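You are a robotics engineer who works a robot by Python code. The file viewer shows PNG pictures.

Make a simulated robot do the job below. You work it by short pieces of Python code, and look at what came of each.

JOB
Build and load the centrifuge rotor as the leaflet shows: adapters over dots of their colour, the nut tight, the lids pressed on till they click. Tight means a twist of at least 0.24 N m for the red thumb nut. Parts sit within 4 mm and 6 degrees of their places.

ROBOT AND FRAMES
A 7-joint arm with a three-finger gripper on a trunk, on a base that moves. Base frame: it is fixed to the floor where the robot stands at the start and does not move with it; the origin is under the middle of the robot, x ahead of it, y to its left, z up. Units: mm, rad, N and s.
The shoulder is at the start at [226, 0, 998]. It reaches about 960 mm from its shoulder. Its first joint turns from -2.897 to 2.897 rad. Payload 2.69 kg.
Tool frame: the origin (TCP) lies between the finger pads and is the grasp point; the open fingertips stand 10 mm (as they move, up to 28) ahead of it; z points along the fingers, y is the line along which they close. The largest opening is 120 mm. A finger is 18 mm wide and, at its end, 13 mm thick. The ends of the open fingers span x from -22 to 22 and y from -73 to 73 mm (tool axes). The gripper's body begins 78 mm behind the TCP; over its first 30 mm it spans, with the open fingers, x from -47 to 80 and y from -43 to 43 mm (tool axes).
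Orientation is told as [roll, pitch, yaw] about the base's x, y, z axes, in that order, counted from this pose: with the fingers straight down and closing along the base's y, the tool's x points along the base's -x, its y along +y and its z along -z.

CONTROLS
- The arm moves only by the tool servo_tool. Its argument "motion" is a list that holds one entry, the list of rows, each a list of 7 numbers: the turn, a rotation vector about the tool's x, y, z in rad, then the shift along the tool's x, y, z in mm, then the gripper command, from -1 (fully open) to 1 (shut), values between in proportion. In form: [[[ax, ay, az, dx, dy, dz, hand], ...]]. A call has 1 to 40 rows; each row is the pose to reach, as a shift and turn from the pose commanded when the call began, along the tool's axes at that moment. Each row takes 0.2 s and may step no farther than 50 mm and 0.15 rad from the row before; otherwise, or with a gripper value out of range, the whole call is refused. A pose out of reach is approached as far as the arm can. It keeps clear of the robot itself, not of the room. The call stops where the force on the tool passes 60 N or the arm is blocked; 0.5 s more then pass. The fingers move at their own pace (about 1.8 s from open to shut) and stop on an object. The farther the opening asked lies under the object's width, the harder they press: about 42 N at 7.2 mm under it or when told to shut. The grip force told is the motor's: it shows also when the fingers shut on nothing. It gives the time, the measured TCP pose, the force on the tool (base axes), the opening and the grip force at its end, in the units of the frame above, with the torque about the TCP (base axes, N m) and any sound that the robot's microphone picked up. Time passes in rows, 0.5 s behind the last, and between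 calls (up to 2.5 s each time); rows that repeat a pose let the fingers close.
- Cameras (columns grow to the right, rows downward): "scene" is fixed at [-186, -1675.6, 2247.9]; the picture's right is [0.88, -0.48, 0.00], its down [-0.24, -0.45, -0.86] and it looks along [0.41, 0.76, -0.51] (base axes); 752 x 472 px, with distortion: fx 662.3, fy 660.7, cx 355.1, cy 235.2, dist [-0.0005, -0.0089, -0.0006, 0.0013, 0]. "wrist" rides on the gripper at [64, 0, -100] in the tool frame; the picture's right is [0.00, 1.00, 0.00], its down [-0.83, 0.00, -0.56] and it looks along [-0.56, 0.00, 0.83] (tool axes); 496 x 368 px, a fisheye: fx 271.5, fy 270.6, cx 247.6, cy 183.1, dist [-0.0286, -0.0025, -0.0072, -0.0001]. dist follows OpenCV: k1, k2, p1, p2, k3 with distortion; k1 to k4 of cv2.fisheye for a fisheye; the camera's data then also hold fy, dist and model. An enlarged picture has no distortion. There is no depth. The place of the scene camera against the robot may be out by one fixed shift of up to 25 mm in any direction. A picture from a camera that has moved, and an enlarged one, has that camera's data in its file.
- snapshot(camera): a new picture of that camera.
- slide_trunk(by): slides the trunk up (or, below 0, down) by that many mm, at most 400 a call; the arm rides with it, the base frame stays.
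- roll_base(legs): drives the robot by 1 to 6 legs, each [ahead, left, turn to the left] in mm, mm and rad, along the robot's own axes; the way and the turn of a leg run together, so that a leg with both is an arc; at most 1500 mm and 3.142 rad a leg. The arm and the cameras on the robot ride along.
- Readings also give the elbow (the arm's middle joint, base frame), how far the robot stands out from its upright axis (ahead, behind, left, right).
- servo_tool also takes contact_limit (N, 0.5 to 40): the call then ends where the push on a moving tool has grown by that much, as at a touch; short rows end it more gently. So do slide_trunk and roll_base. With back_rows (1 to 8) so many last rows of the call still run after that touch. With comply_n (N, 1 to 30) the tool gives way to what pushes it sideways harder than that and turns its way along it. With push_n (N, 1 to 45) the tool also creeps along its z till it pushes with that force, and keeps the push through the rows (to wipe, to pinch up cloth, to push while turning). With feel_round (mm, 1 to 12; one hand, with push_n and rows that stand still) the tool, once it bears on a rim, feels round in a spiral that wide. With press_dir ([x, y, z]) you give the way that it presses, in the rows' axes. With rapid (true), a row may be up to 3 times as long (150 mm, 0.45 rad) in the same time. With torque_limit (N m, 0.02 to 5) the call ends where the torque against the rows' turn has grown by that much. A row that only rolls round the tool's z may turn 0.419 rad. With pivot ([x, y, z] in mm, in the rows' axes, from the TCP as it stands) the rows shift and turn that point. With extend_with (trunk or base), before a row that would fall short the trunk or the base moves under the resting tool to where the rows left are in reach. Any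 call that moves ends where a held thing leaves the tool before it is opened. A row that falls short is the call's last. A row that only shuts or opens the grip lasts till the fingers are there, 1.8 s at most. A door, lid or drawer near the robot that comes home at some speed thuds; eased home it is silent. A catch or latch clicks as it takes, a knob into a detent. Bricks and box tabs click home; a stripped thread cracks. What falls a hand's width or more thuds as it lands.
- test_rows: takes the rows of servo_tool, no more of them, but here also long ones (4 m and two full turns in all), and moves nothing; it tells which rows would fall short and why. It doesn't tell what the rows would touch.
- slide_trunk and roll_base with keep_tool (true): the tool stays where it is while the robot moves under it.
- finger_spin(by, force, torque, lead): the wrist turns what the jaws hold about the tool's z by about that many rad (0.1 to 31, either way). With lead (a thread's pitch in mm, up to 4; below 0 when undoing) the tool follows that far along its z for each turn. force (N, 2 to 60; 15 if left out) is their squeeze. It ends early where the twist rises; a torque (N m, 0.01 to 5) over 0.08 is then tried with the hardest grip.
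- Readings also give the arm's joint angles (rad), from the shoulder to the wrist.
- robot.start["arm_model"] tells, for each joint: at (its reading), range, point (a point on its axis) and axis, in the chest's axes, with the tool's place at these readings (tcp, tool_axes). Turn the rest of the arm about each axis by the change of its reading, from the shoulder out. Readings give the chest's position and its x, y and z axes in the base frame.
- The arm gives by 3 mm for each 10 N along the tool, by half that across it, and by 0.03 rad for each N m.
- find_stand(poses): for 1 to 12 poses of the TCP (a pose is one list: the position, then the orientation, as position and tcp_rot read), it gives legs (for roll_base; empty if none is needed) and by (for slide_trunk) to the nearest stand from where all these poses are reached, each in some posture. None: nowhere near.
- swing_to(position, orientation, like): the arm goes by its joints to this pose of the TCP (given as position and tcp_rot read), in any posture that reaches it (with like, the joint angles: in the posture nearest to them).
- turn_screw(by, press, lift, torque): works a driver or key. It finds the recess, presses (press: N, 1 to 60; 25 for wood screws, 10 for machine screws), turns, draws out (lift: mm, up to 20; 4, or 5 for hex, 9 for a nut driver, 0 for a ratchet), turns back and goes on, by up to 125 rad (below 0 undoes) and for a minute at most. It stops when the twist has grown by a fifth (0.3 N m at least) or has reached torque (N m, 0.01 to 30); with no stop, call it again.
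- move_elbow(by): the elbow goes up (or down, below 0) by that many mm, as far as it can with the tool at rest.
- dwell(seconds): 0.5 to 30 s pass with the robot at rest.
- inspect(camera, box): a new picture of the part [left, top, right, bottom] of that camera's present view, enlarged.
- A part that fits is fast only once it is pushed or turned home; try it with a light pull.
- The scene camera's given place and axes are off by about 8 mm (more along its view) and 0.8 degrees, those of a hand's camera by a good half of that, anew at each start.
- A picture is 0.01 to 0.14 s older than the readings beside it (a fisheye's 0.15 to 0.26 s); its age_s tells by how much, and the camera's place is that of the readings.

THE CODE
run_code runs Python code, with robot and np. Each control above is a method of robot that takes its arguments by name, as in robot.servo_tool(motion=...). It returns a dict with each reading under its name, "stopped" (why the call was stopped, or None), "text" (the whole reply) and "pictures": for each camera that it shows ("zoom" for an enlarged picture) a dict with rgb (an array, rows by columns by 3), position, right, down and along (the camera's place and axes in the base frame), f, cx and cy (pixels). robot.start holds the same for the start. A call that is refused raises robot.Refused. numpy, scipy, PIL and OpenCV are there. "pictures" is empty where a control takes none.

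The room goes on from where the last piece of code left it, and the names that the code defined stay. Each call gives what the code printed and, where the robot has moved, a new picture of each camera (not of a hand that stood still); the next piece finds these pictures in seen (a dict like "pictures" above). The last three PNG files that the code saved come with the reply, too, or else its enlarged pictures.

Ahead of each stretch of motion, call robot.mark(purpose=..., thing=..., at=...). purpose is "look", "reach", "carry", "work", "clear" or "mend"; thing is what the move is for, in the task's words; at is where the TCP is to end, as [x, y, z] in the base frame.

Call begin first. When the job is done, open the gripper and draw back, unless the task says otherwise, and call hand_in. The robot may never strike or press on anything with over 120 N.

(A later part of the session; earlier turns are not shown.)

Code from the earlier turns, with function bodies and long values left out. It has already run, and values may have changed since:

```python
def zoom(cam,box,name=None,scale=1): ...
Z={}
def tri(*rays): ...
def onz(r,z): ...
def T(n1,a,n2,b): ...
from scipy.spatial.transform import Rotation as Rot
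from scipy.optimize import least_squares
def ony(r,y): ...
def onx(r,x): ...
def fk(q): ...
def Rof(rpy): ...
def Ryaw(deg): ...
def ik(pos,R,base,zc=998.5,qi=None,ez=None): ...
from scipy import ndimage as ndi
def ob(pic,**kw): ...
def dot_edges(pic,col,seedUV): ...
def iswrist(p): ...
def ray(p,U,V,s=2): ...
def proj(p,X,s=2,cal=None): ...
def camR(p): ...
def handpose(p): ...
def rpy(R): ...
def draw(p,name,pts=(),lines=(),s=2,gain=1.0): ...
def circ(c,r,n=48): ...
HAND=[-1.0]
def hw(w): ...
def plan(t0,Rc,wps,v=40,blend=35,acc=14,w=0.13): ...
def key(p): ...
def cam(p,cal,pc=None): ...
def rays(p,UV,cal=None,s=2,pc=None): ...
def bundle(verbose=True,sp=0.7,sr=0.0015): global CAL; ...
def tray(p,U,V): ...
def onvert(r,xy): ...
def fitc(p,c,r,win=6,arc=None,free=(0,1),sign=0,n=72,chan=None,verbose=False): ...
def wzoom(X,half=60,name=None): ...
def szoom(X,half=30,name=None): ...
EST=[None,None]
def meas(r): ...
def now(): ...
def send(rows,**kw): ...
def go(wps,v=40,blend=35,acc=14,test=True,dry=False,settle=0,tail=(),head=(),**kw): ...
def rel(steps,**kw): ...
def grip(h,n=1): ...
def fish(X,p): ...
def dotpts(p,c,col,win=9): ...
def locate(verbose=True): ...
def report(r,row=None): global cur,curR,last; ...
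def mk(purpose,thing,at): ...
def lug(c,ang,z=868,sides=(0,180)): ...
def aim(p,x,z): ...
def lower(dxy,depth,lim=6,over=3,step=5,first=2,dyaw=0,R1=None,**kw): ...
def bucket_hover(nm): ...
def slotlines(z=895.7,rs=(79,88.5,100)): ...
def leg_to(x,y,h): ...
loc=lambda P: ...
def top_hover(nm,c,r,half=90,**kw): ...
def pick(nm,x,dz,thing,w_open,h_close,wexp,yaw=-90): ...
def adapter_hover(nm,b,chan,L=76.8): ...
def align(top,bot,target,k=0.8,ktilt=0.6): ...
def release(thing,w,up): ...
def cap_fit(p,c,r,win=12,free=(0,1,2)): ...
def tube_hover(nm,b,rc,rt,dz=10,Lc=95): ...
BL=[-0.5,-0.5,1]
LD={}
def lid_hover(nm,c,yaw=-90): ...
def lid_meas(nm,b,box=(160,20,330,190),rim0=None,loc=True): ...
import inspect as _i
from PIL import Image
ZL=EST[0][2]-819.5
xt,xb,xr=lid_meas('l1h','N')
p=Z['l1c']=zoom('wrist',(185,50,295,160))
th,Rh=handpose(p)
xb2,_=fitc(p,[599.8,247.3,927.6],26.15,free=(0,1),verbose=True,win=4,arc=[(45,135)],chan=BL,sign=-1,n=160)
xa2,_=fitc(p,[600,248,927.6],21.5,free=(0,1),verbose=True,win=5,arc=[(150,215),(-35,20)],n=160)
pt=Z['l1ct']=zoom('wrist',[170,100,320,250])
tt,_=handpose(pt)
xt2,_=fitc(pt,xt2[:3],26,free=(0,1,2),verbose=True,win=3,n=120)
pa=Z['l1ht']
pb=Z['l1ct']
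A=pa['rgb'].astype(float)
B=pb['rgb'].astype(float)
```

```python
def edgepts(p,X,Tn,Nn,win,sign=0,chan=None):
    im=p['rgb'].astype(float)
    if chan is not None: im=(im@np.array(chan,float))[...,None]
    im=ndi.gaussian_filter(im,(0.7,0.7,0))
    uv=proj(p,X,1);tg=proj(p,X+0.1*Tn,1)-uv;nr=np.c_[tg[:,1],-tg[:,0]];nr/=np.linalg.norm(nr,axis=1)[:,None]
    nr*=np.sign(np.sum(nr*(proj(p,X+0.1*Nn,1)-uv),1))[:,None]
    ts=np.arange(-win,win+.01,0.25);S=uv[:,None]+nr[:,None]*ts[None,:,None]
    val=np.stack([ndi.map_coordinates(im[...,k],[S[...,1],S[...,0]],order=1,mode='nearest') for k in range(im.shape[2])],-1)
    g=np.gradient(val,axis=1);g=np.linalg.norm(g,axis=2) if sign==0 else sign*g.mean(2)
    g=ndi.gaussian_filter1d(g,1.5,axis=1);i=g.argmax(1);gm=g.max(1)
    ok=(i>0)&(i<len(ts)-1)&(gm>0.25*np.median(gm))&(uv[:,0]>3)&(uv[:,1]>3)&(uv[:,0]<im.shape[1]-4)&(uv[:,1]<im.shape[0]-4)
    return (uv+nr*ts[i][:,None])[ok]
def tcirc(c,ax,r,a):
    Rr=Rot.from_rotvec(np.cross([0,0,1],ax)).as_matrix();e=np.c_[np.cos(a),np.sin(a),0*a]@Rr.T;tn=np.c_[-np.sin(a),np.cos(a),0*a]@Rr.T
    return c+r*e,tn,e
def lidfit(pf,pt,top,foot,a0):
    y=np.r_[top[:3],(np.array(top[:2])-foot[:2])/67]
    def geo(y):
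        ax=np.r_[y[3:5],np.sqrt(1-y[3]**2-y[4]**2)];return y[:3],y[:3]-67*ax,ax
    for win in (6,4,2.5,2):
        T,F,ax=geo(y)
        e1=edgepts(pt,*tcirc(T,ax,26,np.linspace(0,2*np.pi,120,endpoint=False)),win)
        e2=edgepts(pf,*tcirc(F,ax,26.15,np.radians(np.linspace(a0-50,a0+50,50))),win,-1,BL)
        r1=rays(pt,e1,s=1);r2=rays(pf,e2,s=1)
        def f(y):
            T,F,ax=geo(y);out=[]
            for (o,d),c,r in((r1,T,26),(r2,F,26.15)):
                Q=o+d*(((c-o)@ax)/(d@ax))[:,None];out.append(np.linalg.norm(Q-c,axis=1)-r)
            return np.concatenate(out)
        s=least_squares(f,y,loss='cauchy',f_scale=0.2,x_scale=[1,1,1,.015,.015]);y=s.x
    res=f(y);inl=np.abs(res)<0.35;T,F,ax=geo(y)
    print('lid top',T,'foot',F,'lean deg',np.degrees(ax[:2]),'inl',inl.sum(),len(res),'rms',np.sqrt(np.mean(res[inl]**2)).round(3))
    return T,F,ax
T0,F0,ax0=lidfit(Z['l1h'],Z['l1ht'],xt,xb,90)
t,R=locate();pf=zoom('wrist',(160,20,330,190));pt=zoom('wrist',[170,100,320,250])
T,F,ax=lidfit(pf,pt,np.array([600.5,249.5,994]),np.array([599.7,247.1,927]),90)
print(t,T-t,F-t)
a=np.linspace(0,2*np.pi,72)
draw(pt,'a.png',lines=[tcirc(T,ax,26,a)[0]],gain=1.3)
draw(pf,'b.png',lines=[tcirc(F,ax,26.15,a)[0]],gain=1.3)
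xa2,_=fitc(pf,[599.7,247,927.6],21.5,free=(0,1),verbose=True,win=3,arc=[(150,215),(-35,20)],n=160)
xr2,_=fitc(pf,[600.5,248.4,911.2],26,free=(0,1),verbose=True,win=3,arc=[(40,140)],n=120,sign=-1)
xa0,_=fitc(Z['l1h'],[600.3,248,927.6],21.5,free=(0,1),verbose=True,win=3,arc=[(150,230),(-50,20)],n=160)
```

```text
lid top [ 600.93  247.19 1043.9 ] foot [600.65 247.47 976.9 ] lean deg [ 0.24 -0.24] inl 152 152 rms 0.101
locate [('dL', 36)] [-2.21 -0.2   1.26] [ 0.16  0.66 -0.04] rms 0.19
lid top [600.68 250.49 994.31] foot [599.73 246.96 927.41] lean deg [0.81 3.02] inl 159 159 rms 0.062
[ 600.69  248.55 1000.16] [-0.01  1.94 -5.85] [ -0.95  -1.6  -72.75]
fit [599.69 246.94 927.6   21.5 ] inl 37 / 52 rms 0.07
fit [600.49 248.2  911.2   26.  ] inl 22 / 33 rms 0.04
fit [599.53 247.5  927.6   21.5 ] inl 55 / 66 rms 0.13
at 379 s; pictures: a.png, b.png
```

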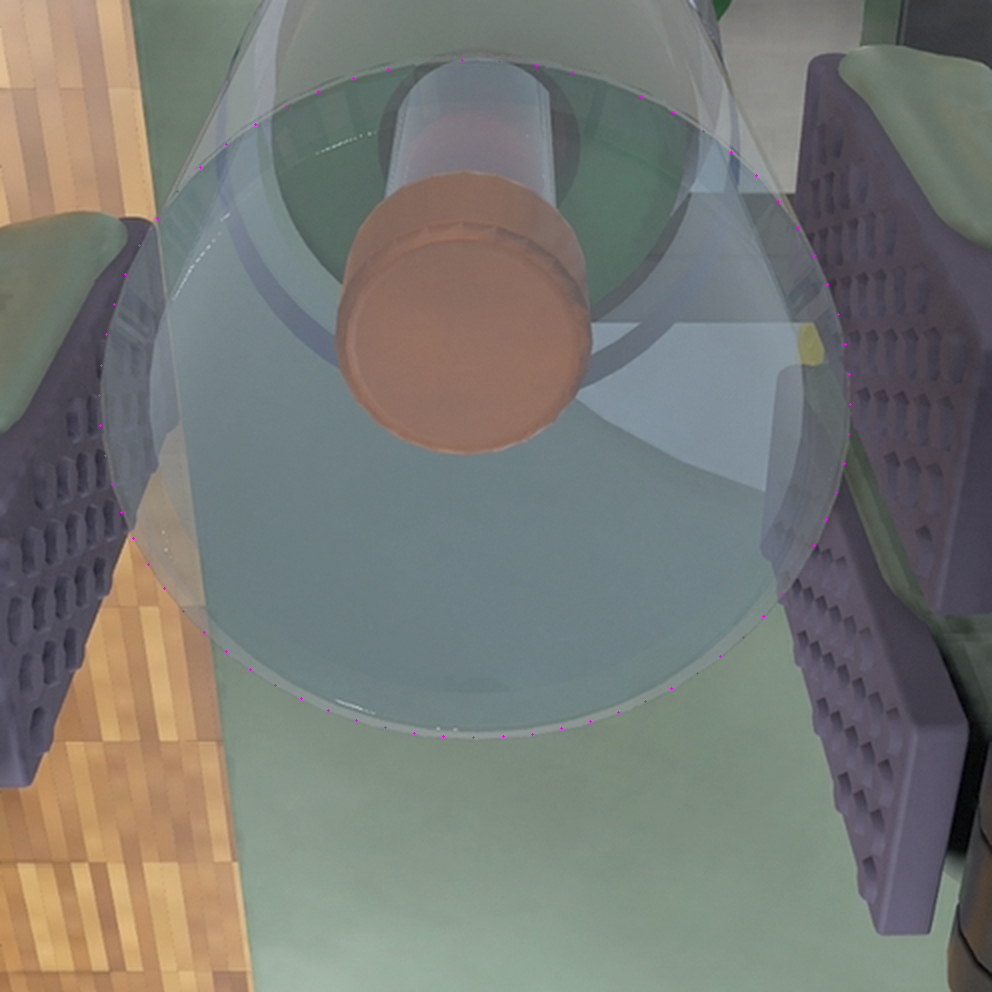

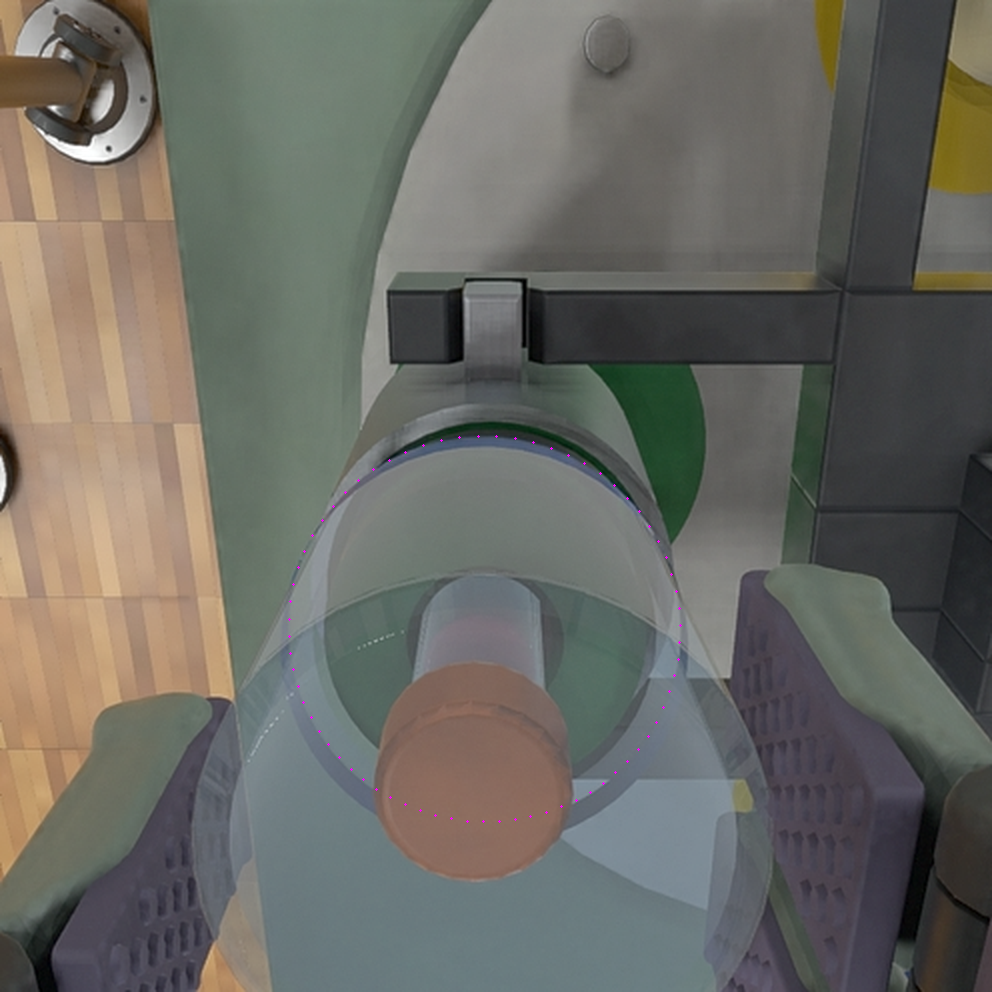

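```python
EST[:]=t,R
def foot_rows(F,ax,tgt,zs,fr):
    """rows that bring the lid foot F down by zs, levelling (fraction fr) about the foot and shifting it toward tgt"""
    t0,Rc=now();rv=np.cross(ax,[0,0,1]);rows=[]
    for z,k in zip(zs,fr):
        Rr=Rot.from_rotvec(k*rv).as_matrix()
        F1=F+np.r_[k*(np.array(tgt[:2])-F[:2]),-z];t1=F1+Rr@(t0-F)
        rows.append(list(map(float,np.r_[Rot.from_matrix(Rc.T@Rr@Rc).as_rotvec(),Rc.T@(t1-t0),HAND[0]])))
    return rows
rows=foot_rows(F,ax,[600.3,247.8],[2,4,6,8,10,11.5,11.5,11.5],[0,0.1,0.4,0.7,0.95,0.95,0.95,0.95])
mk('mend','lid',[600.3,245.5,988.5])
r=send(rows,contact_limit=5)
def lid_state(top0,foot0,rim0,a0=90,loc=True):
    if loc: t,R=locate();EST[:]=t,R
    pf=zoom('wrist',(160,20,330,190));pt=zoom('wrist',[170,100,320,250])
    T,F,ax=lidfit(pf,pt,np.array(top0,float),np.array(foot0,float),a0)
    draw(pf,'a.png',lines=[tcirc(F,ax,26.15,np.linspace(0,2*np.pi,72))[0]],gain=1.3)
    return T,F,ax,pf
Tt=R.T@(T-t);Ft=R.T@(F-t)
t,R=locate();EST[:]=t,R;print(t,rpy(R))
T,F,ax,pf=lid_state(t+R@Tt,t+R@Ft,None,loc=False)
```

```text
meas-pred [-0.1   1.26 -1.59] [-0.39  0.26  0.03]
t 380.4 pose [600.17 246.71 987.39] [  0.4    2.65 -90.19] F [0.3, 0.9, 0.8] M [-0.01, 0.01, 0.04] w 50.6 g 39.5 
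   q [0.375, 1.936, -1.012, 2.304, -0.93, 1.655, -0.04] elb [554.1, -116.5, 1152.7] trunk [-587.0, 27.0] ['mean force: [0.68, 0.11, -0.65]', "joints allow a turn about the tool's z of: [3.142, -3.142]", 'stops so far: 1']
locate [('dN', 6), ('dL', 35)] [-0.06 -1.12  0.08] [-1.12  0.05 -1.12] rms 0.03
[600.37 245.99 987.59] [  0.36   2.62 -90.19]
lid top [600.43 248.2  981.84] foot [600.05 247.62 914.84] lean deg [0.32 0.49] inl 165 165 rms 0.06
at 380 s; pictures: scene, wrist, a.png
```

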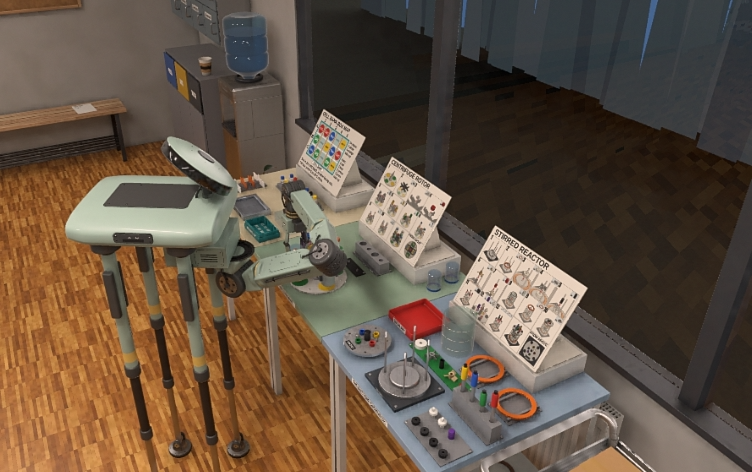

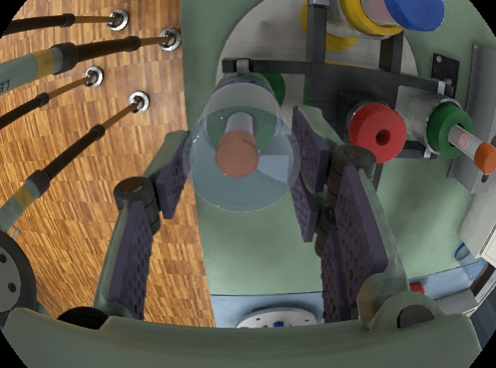

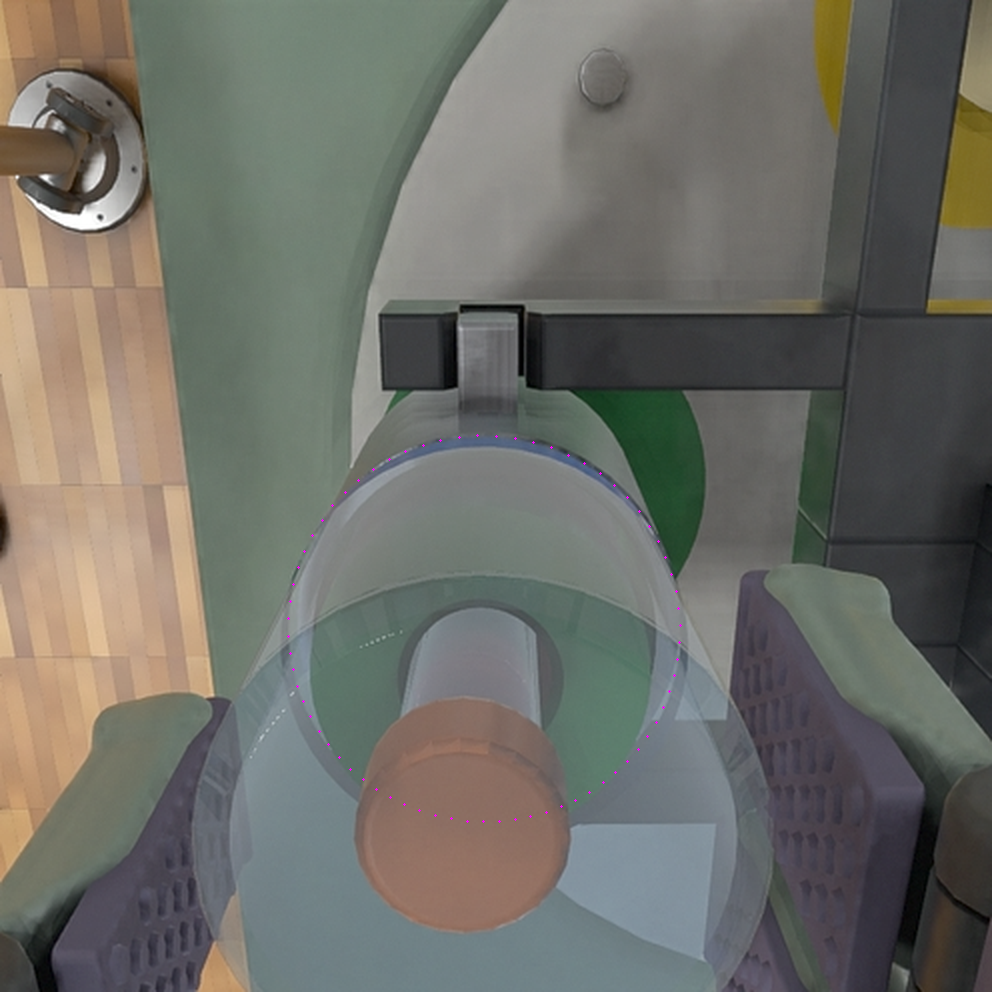

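```python
mk('work','lid',[600.6,246.3,983.5])
rows=foot_rows(F,ax,[600.4,248.1],[1.5,3,4.5,6,7,8,9,10,11],[0.7]*9)
r=send(rows,contact_limit=13)
t,R=locate();print(t,rpy(R))
T,F,ax,pf=lid_state(t+R@Tt,t+R@Ft,None,loc=False)
```

```text
t 382.3 pose [600.58 246.69 985.61] [  0.74   3.1  -90.18] F [1.1, -0.9, 1.0] M [0.07, 0.0, 0.0] w 50.6 g 39.8 
   q [0.379, 1.93, -1.014, 2.311, -0.941, 1.644, -0.038] elb [554.8, -120.1, 1154.7] trunk [-586.0, 27.0] ["joints allow a turn about the tool's z of: [3.142, -3.142]", 'heard: snap', 'stops so far: 1', "stopped in row 7: the force on the tool changed by as much as was asked; the commanded pose now lies on the row's line, as far along as the tool got"]
locate [('dN', 10), ('dL', 34)] [-0.79  0.14  0.18] [ 0.53  0.97 -1.61] rms 0.06
[600.58 246.37 984.97] [  0.68   3.13 -90.21]
lid top [600.68 248.61 979.22] foot [600.68 248.68 912.22] lean deg [-0.01 -0.06] inl 165 165 rms 0.055
at 382 s; pictures: scene, wrist, a.png
```

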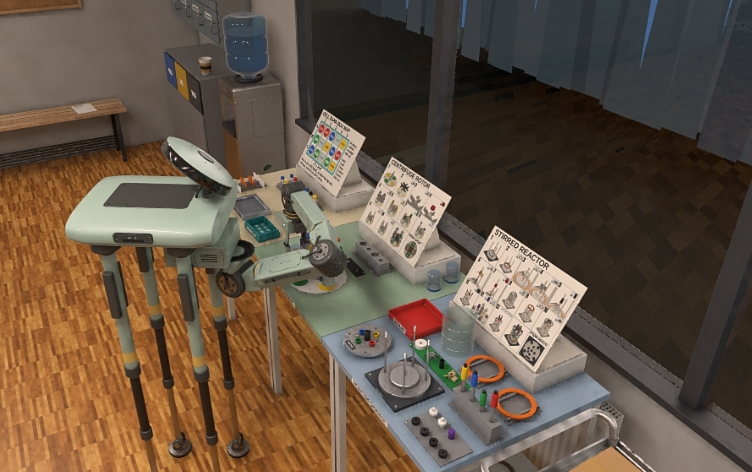

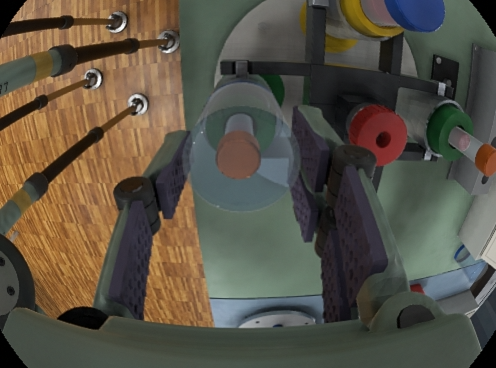

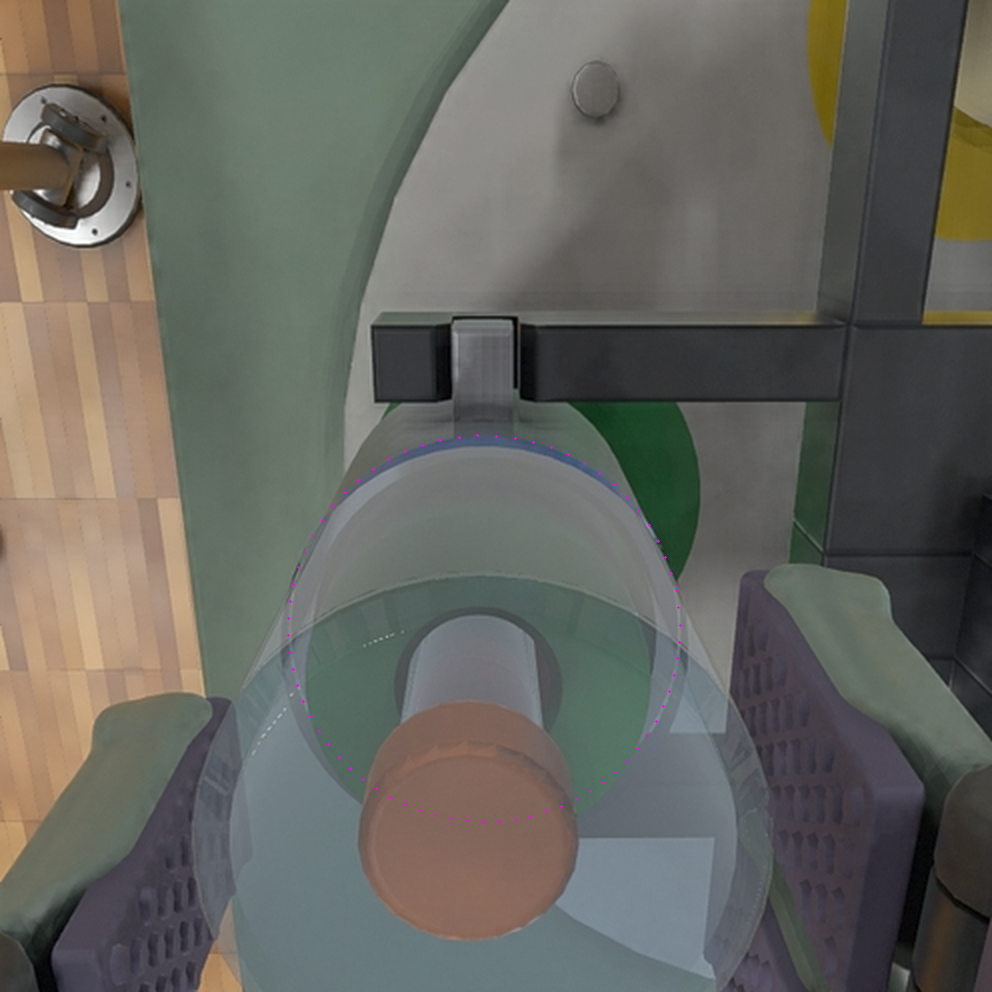

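```python
def pullcheck():
    p0=zoom('wrist',(160,20,330,190));t0,_=locate(False)
    mk('work','lid',EST[0]+[0,0,4])
    r=rel([((0,0,z),None) for z in (2,4,4,4)],contact_limit=5)
    p1=zoom('wrist',(160,20,330,190));t1,_=locate(False);print('rose',t1-t0)
    Image.fromarray(np.clip(np.concatenate([p0['rgb'],p1['rgb']],1)*1.3,0,255).astype('uint8')).resize((1600,800),Image.LANCZOS).save('a.png')
pullcheck()
```

```text
meas-pred [-0.29  0.02 -1.04] [-0.02  0.1   0.05]
t 383.3 pose [600.44 246.7  989.1 ] [  0.69   3.09 -90.15] F [-1.3, 1.1, -2.6] M [-0.01, 0.01, -0.01] w 50.6 g 39.7 
   q [0.377, 1.934, -1.009, 2.306, -0.934, 1.649, -0.04] elb [554.3, -120.7, 1154.1] trunk [-586.0, 27.0] ['mean force: [-0.18, 0.19, -2.4]', "joints allow a turn about the tool's z of: [3.142, -3.142]", 'stops so far: 1']
rose [0.11 0.14 3.54]
at 383 s; pictures: scene, wrist, a.png
```

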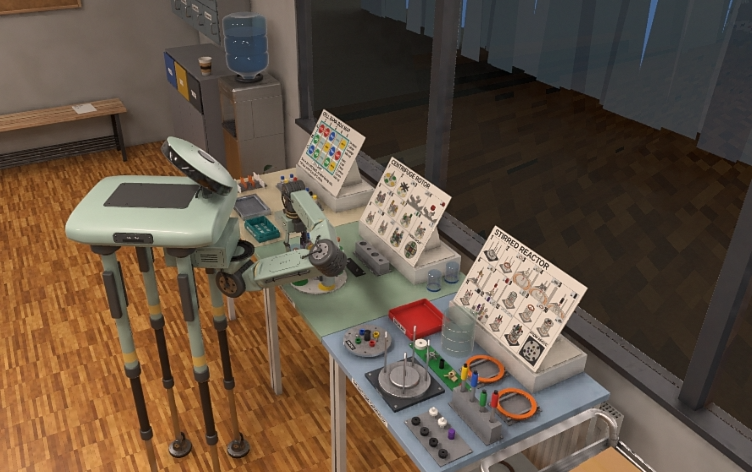

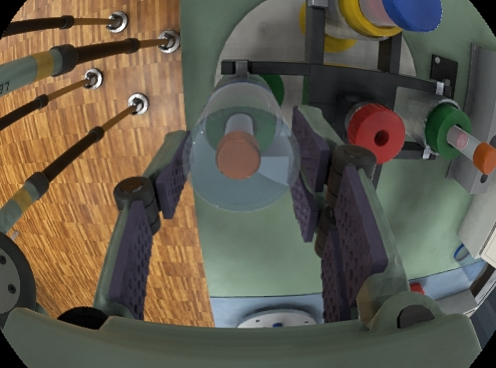

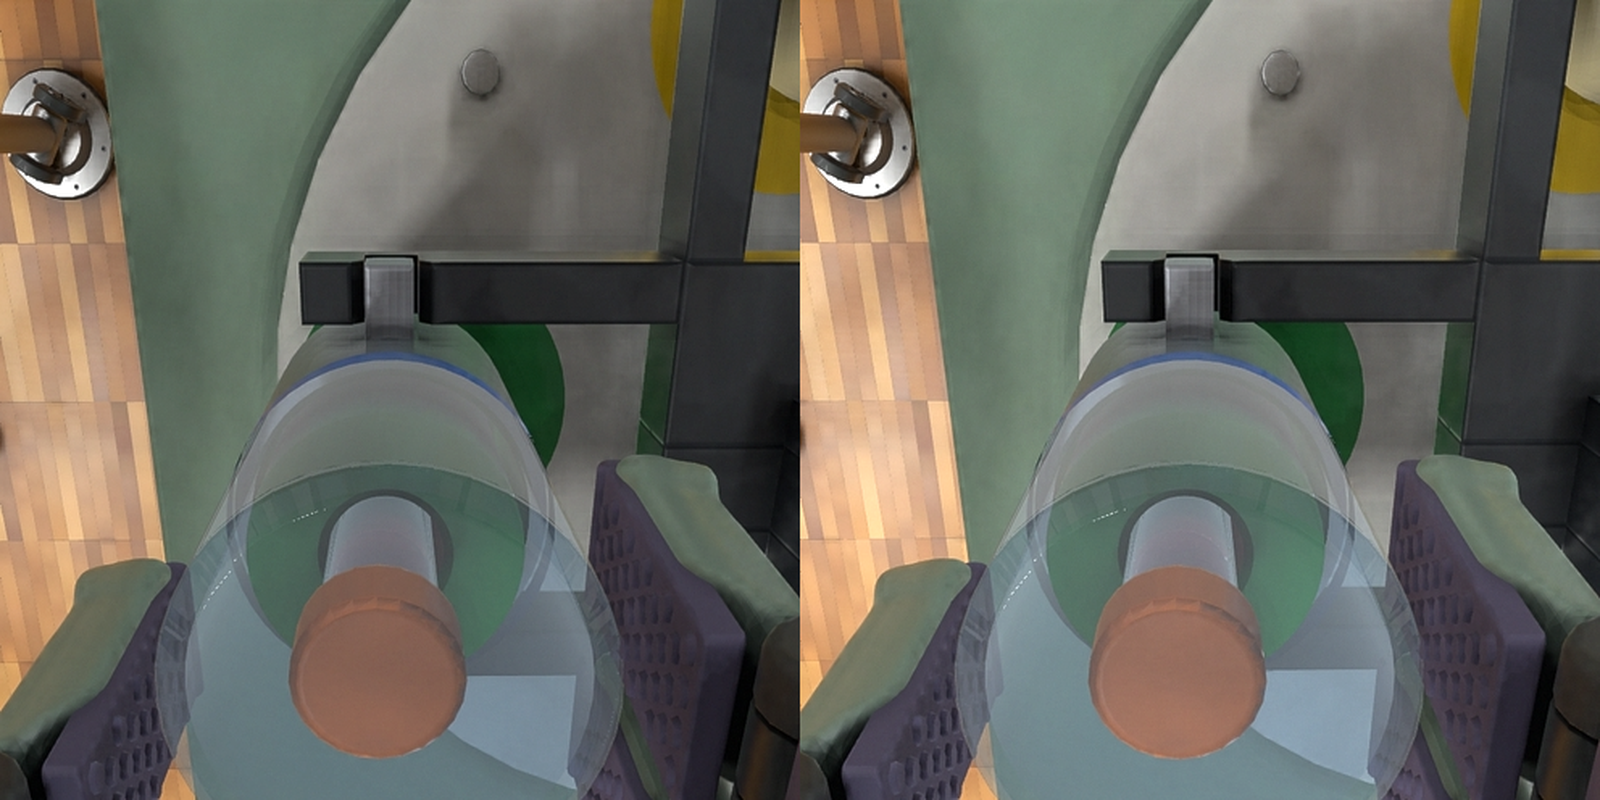

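```python
for j in robot.start['arm_model'].get('joints',[]): print(j)
print({k:v for k,v in robot.start['arm_model'].items() if k!='joints'})
szoom([1090,0,950],150,'a.png')
```

```text
{'at': [0.1501, 2.08829, -0.8018, 1.87989, -0.76131, 2.00992, -1.00775], 'range': [[-2.86234, 2.86234], [-1.15192, 2.16421], [-2.56563, 2.56563], [0.03491, 2.56563], [-2.86234, 2.86234], [-2.00713, 2.00713], [-3.00197, 3.00197]], 'point': [[100.0, 0.0, 100.0], [100.0, 0.0, 0.0], [192.8, -14.0, 53.4], [401.1, -19.9, 199.4], [371.9, 72.1, 271.5], [253.6, 259.5, 375.6], [253.6, 259.5, 305.6]], 'axis': [[0.0, 0.0, -1.0], [-0.1496, -0.9888, 0.0], [0.8593, -0.13, 0.4948], [-0.4556, -0.6344, 0.6245], [-0.483, 0.7654, 0.4252], [-0.8457, -0.5337, 0.0002], [-0.0001, -0.0001, -1.0]], 'slides': [False, False, False, False, False, False, False], 'tcp': [253.6, 259.4, 140.2], 'tool_axes': [[-1.0, 0.0001, 0.0001], [0.0001, 1.0, -0.0001], [-0.0001, -0.0001, -1.0]]}
at 383 s; pictures: a.png
```

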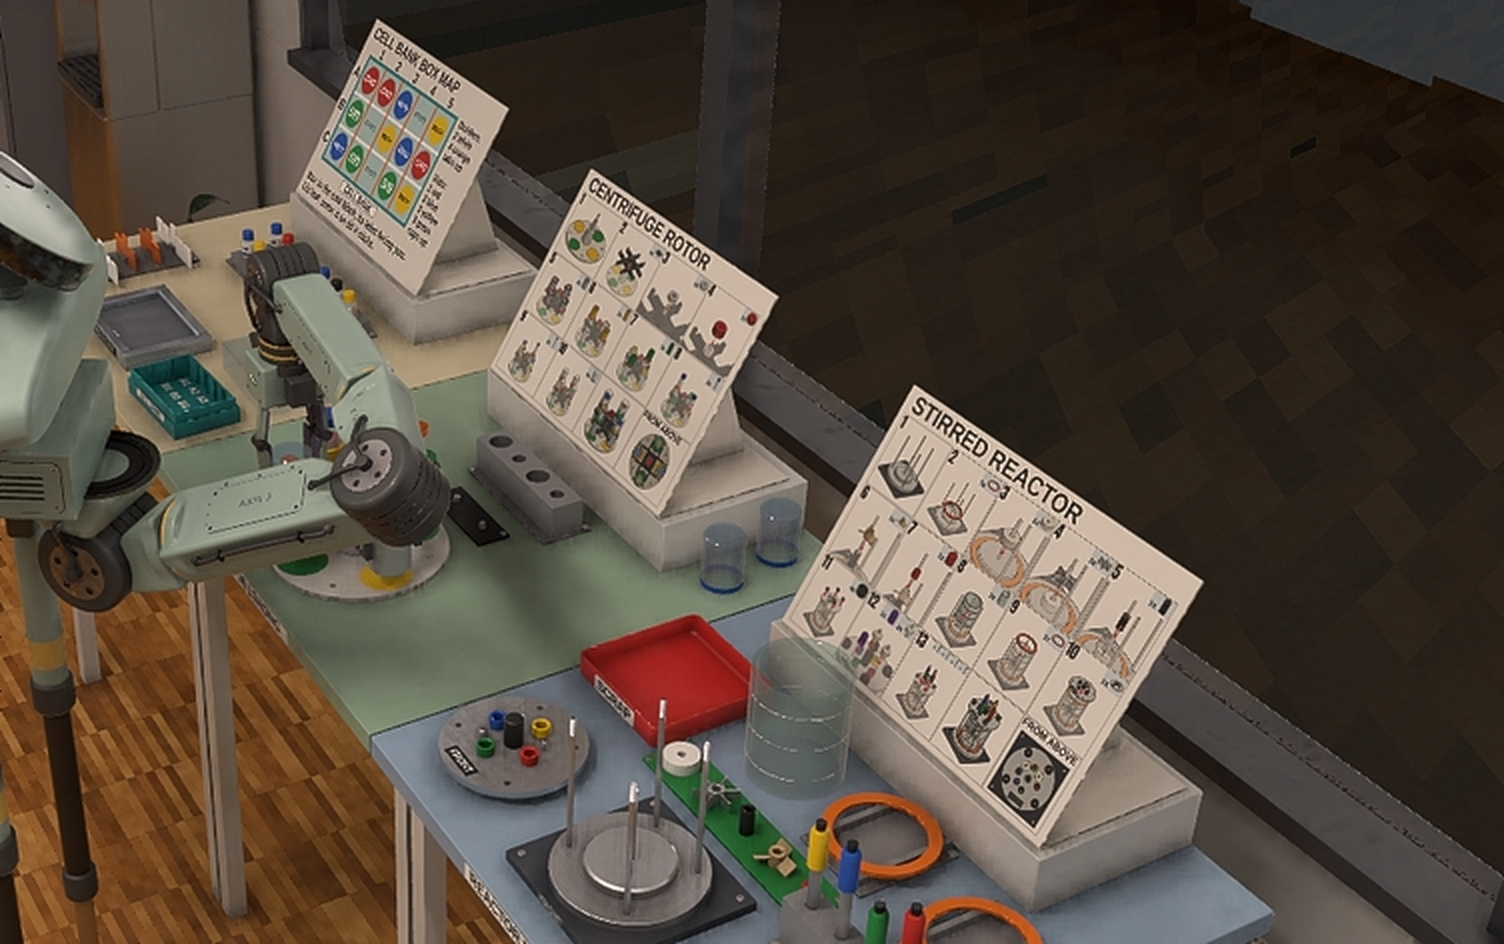

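```python
def Rlean(yaw,lean):
    # hand's top leans toward the camera side (tool +x) by lean degrees
    R=Ryaw(yaw);return R@Rot.from_euler('y',-np.radians(lean)).as_matrix()
Rt=Rlean(-270,8);print('tool z',Rt[:,2],'tool x',Rt[:,0])
for base in [(222,5,0),(225,40,-0.15),(228,0,0.1)]:
    print(base)
    for nm,pos,R in [('L3',(1040.8,-18.8,891),Ryaw(-270)),('L4',(1132.2,-4.5,891),Rlean(-270,8)),('L4h',(1132.2,-10,935),Rlean(-270,8)),('Lh',(686.2,334,1050),Ryaw(-180)),('L',(686.2,334,983),Ryaw(-180)),('Fh',(771,250,1050),Rlean(-180,8)),('F',(771,250,983),Rlean(-180,8))]:
        q,e,el=ik(pos,R,base,zc=1007,qi=[0.5,1.9,-1.1,1.5,-1,1.7,2.0],ez=160)
        print('  ',nm,q.round(2),round(e,1),el.round(0))
print(robot.find_stand(poses=[[1132.2,-4.5,891]+list(np.radians(rpy(Rlean(-270,8)))),[686.2,334,1050,0,0,np.pi],[771,250,1050,0,0,np.pi]])['text'])
```

```text
tool z [-0.    0.14 -0.99] tool x [ 0.   -0.99 -0.14]
(222, 5, 0)
   L3 [ 0.7   2.06 -1.88  1.36 -1.02  1.41  2.11] 0.0 [ 717. -176. 1167.]
   L4 [ 0.27  2.07 -2.57  0.76 -0.37  1.39  1.67] 0.0 [ 772.  -64. 1152.]
   L4h [ 0.25  2.08 -2.57  0.66 -0.36  1.5   1.65] 0.0 [ 771.  -58. 1158.]
   Lh [ 0.1   1.99 -1.11  1.84 -1.03  1.85  1.92] 0.0 [ 773.    3. 1167.]
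   L [ 0.16  2.   -1.26  1.97 -1.05  1.67  1.9 ] 0.0 [ 772.  -14. 1167.]
   Fh [ 0.4   1.99 -1.16  1.76 -0.91  1.85  1.57] 0.0 [ 759.  -90. 1167.]
   F [ 0.45  2.01 -1.31  1.89 -0.94  1.67  1.53] 0.0 [ 754. -105. 1167.]
(225, 40, -0.15)
   L3 [ 0.55  2.06 -1.88  1.36 -1.02  1.41  2.11] 0.0 [ 717. -176. 1167.]
   L4 [ 0.12  2.07 -2.57  0.76 -0.37  1.39  1.67] 0.0 [ 772.  -64. 1153.]
   L4h [ 0.1   2.09 -2.57  0.66 -0.35  1.5   1.65] 0.0 [ 771.  -58. 1159.]
   Lh [-0.04  1.99 -1.11  1.84 -1.02  1.85  1.92] 0.0 [ 773.    3. 1167.]
   L [ 0.01  2.   -1.26  1.97 -1.05  1.67  1.9 ] 0.0 [ 773.  -14. 1167.]
   Fh [ 0.25  1.99 -1.16  1.77 -0.91  1.85  1.57] 0.0 [ 759.  -90. 1167.]
   F [ 0.3   2.01 -1.31  1.89 -0.93  1.67  1.53] 0.0 [ 754. -105. 1167.]
(228, 0, 0.1)
   L3 [ 0.84  2.06 -1.87  1.38 -1.03  1.41  2.09] 0.0 [ 714. -170. 1167.]
   L4 [ 0.4   2.08 -2.57  0.79 -0.36  1.38  1.65] 0.0 [ 772.  -57. 1157.]
   L4h [ 0.39  2.1  -2.57  0.7  -0.35  1.49  1.63] 0.0 [ 770.  -51. 1164.]
   Lh [ 0.25  1.99 -1.08  1.89 -1.    1.85  1.93] 0.0 [ 777.    4. 1167.]
   L [ 0.31  2.   -1.23  2.02 -1.04  1.66  1.91] 0.0 [ 776.  -13. 1167.]
   Fh [ 0.55  1.99 -1.14  1.81 -0.9   1.85  1.56] 0.0 [ 758.  -90. 1167.]
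   F [ 0.61  2.   -1.29  1.93 -0.93  1.67  1.52] 0.0 [ 752. -105. 1167.]
legs: [[150.0, 150.0, 0.0]]
by: 0.0
at 383 s; pictures: scene, wrist
```

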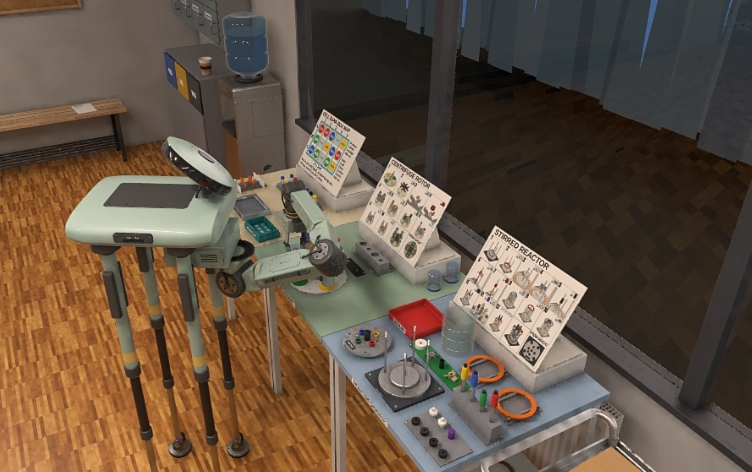

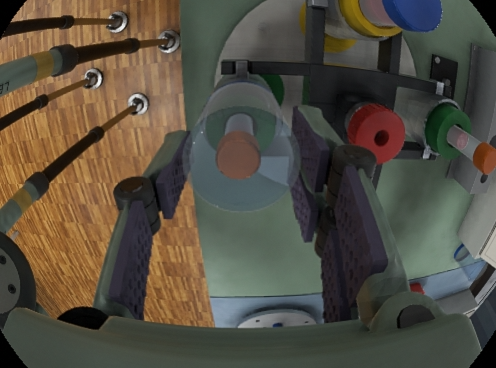

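```python
mk('work','lid',EST[0]-[0,0,4.5])
r=rel([((0,0,-z),None) for z in (2.5,4.6,4.6)])
x0,y0=release('lid',62,1035)
go([((x0,y0+1,1035),Ryaw(-90),None)],v=25,acc=10)
leg=leg_to(224,10,0.0);print(leg)
mk('reach','lid',[616,251,1035])
r=robot.roll_base(legs=[leg]);report(r);print(r['text'])
```

```text
meas-pred [ 0.35 -0.43 -0.12] [-0.   -0.    0.02]
t 384.0 pose [600.61 246.48 984.44] [  0.69   3.09 -90.14] F [1.3, 0.5, -0.9] M [-0.02, -0.01, 0.01] w 50.6 g 39.2 
   q [0.38, 1.929, -1.014, 2.313, -0.939, 1.646, -0.04] elb [553.9, -116.9, 1154.1] trunk [-586.0, 27.0] ["joints allow a turn about the tool's z of: [3.142, -3.142]", 'stops so far: 1']
   meas-pred [-0.23  0.14  0.24] [-0.05  0.03  0.05]
t 384.8 pose [600.5  246.55 984.56] [  0.68   3.06 -90.11] F [-0.5, -0.8, -0.3] M [-0.05, 0.02, 0.02] w 61.7 g 0.0 
   q [0.38, 1.929, -1.016, 2.314, -0.942, 1.644, -0.04] elb [553.9, -116.9, 1154.1] trunk [-586.0, 27.0] ['mean force: [0.19, -0.11, -0.33]', "joints allow a turn about the tool's z of: [3.142, -3.142]", 'stops so far: 1']
   meas-pred [-0.47  0.37  0.34] [-0.01 -0.41  0.11]
t 386.2 pose [ 600.12  247.85 1035.27] [  0.33  -0.01 -89.91] F [0.2, -0.7, 0.6] M [0.01, 0.0, 0.01] w 61.7 g 0.0 
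   q [0.346, 2.018, -0.942, 2.194, -0.843, 1.751, -0.058] elb [553.2, -99.5, 1183.0] trunk [-586.0, 27.0] ["joints allow a turn about the tool's z of: [3.142, -3.142]", 'stops so far: 1']
[147.4350252823759, -208.06859007728994, 0.551]
t 388.6 pose [ 615.31  249.15 1035.49] [  0.43  -0.14 -58.65] F [-1.2, -0.1, -0.2] M [-0.02, 0.01, 0.02] w 61.7 g 0.0 
   q [0.346, 2.018, -0.944, 2.194, -0.843, 1.751, -0.059] elb [755.5, -72.0, 1183.6] trunk [-586.0, 27.0] ['stops so far: 1']
t: 388.6
position: [614.6, 249.3, 1035.0]
tcp_rot: [0.008, -0.002, -1.024]
force: [-1.2, -0.1, -0.2]
torque: [-0.02, 0.01, 0.02]
width: 61.7
grip_force: 0.0
joint angles: [0.346, 2.018, -0.944, 2.194, -0.843, 1.751, -0.059]
elbow: [755.5, -72.0, 1183.6]
trunk travel left (down, up): [-586.0, 27.0]
robot x, y, heading: [221.9, 10.5, -0.005]
stands out: [611.0, 306.0, 321.0, 306.0]
chest position: [348.4, 7.6, 1008.4]
chest axes: [[1.0, -0.0041, 0.0002], [0.0041, 1.0, -0.0003], [-0.0002, 0.0003, 1.0]]
stops so far: 1
at 389 s; pictures: scene, wrist
```

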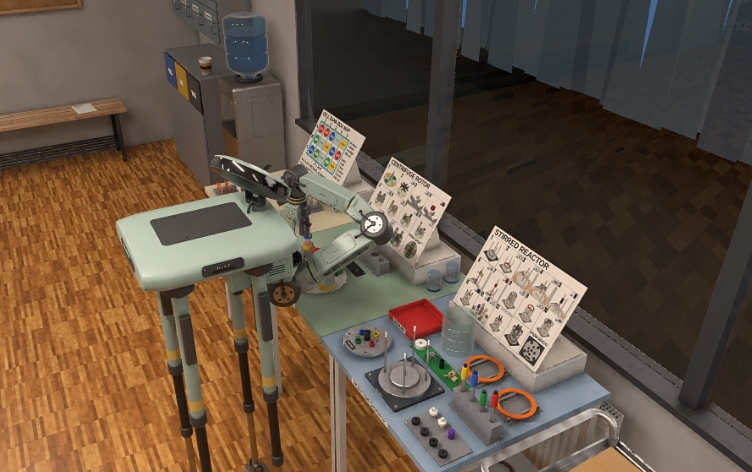

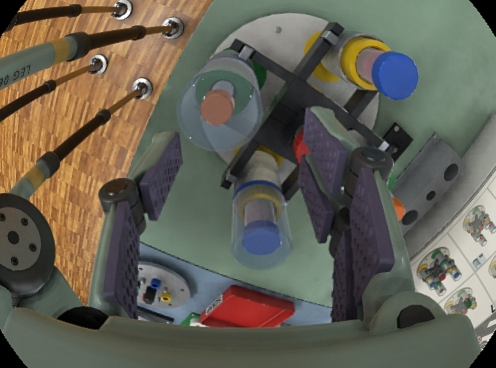

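```python
t,R=locate();print(t,EST[0])
c=LD[3];print(c)
wps=[((760,150,1035),Ryaw(-130),None),((900,10,1020),Ryaw(-205),None),((1010,-55,975),Ryaw(-262),None),((c[0],c[1]-14,932),Ryaw(-270),None)]
t0,Rc=now();rows=plan(t0,Rc,wps,40,40,14,w=0.14);rows+=[rows[-1]]*2;print(len(rows))
print(robot.test_rows(motion=[rows])['text'])
```

```text
locate [('dN', 10), ('dL', 42), ('dR', 11)] [ 0.71 -0.28 -1.74] [-2.21  0.28 -0.74] rms 0.29
[ 616.67  248.48 1034.36] [ 615.31  249.15 1035.49]
[1040.83  -18.83]
32
would fall short: row 25, 26, 27, 28, 29, 30, 31, 32 (row 25: joint 6, 7 at its end (1 is at the shoulder); short by 5.0 mm and 1.379 rad; another posture of the arm reaches the last pose; with extend_with the robot looks for a place from which the rows are in reach)
at 389 s; pictures: scene, wrist, 673_zoom.png, 674_zoom.png, 675_zoom.png
```

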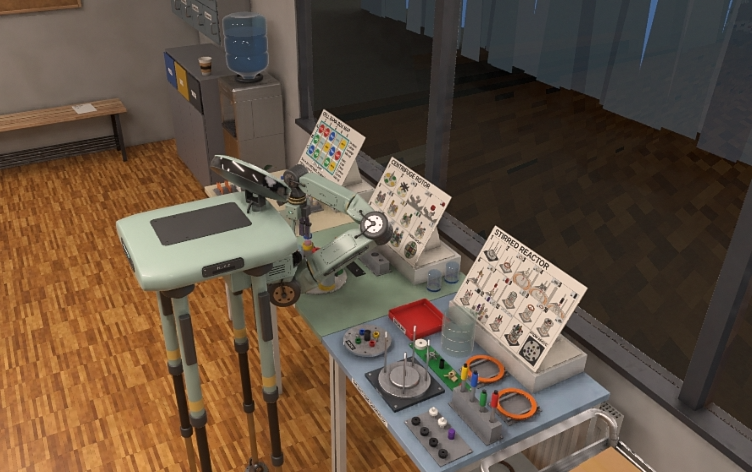

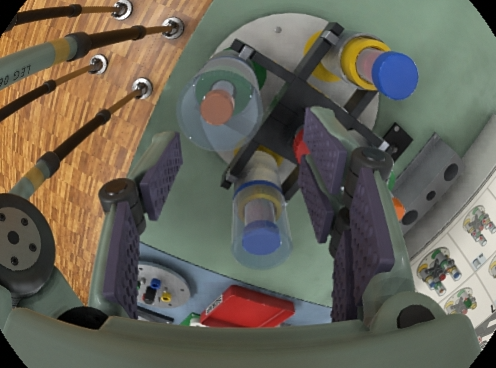

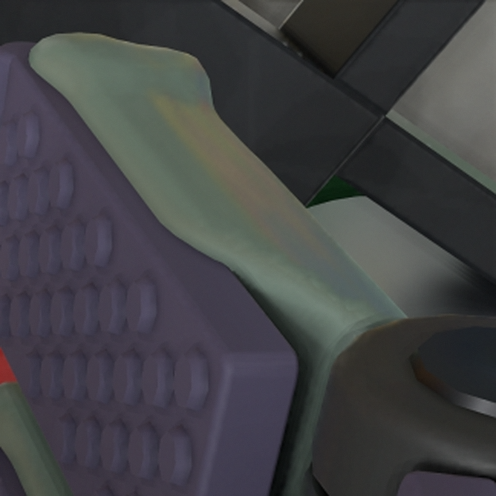

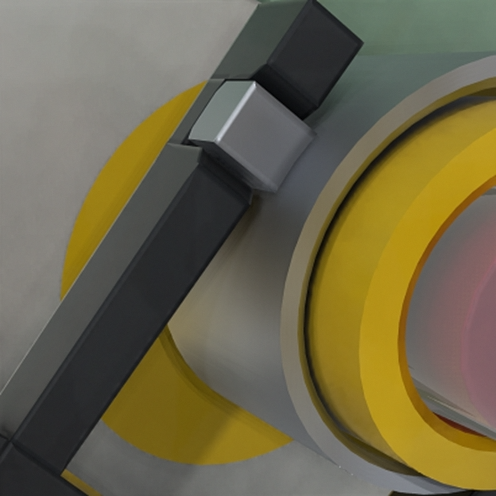

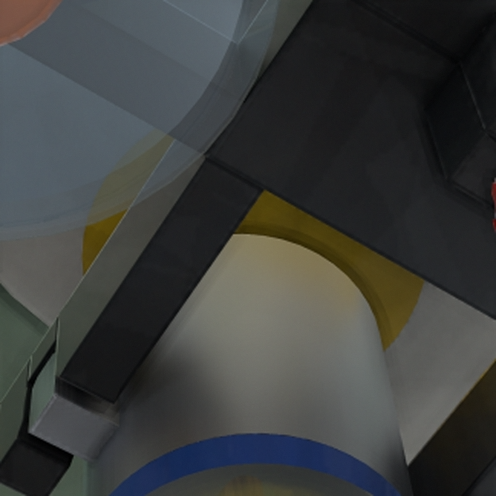

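```python
def unwrap(rows):
    out=[];prev=np.zeros(3)
    for r in rows:
        v=np.array(r[:3]);n=np.linalg.norm(v)
        if n>1e-6:
            v2=v-2*np.pi*v/n
            if np.linalg.norm(v2-prev)<np.linalg.norm(v-prev): v=v2
        out.append([float(x) for x in v]+list(r[3:]));prev=v
    return out
rows2=unwrap(rows)
print(np.array(rows2)[20:28].round(2))
print(robot.test_rows(motion=[rows2])['text'])
print(robot.test_rows(motion=[rows2[:24]])['text'])
```

```text
[[   0.01   -0.01    2.72 -370.9   128.98   25.35   -0.03]
 [   0.     -0.01    2.86 -386.55  136.76   31.11   -0.03]
 [   0.     -0.01    2.99 -401.95  144.94   37.36   -0.03]
 [   0.     -0.01    3.13 -417.35  153.11   43.61   -0.03]
 [   0.     -0.01    3.26 -432.75  161.29   49.87   -0.03]
 [   0.     -0.01    3.4  -447.62  169.6    56.37   -0.03]
 [   0.     -0.01    3.54 -457.98  179.02   65.03   -0.03]
 [   0.     -0.01    3.62 -463.46  196.84   84.22   -0.03]]
every row is in reach
every row is in reach
at 389 s; pictures: scene, wrist
```

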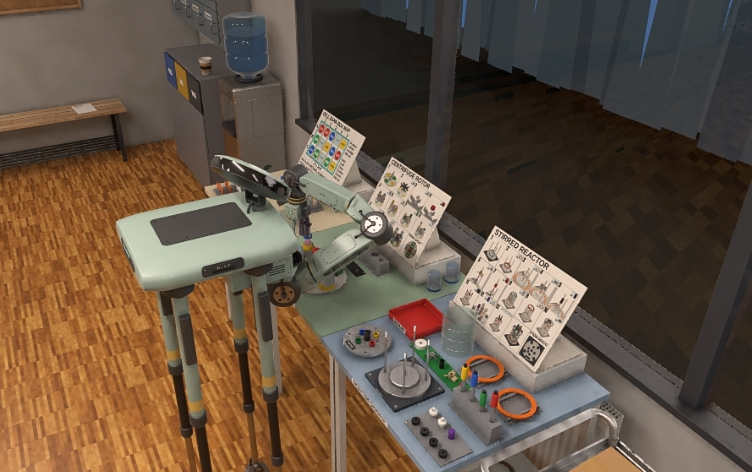

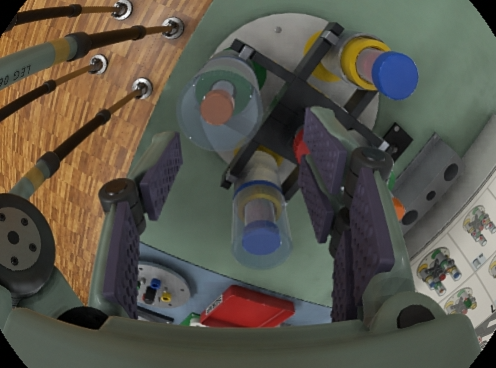

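```python
mk('reach','lid',[c[0],c[1]-14,932])
r=send(rows2)
xb,xt=lid_hover('l3',c,yaw=-270)
p=zoom('wrist',(90,150,400,330));Image.fromarray(p['rgb']).resize((1240,int(1240*p['rgb'].shape[0]/p['rgb'].shape[1])),Image.LANCZOS).save('b.png')
szoom([1060,0,980],110,'c.png')
```

```text
meas-pred [-0.22 -0.66 -1.26] [-0.14 -0.07 -0.01]
t 395.0 pose [1040.65  -33.36  930.99] [-0.06  0.11 89.99] F [0.0, 0.6, -0.2] M [0.0, -0.02, 0.02] w 61.7 g 0.0 
   q [0.749, 1.913, -1.588, 1.316, -1.236, 1.639, 2.143] elb [719.7, -202.6, 1130.2] trunk [-586.0, 27.0] ['mean force: [0.23, 0.12, 0.25]', "joints allow a turn about the tool's z of: [0.873, -5.061]", 'stops so far: 1']
fit [1041.75  -19.11  819.5    26.15] inl 36 / 36 rms 0.09
fit [1041.4   -19.32  886.5    26.  ] inl 43 / 66 rms 0.17
hand [1039.82  -33.89  931.38]
at 395 s; pictures: scene, wrist, a.png, b.png, c.png
```

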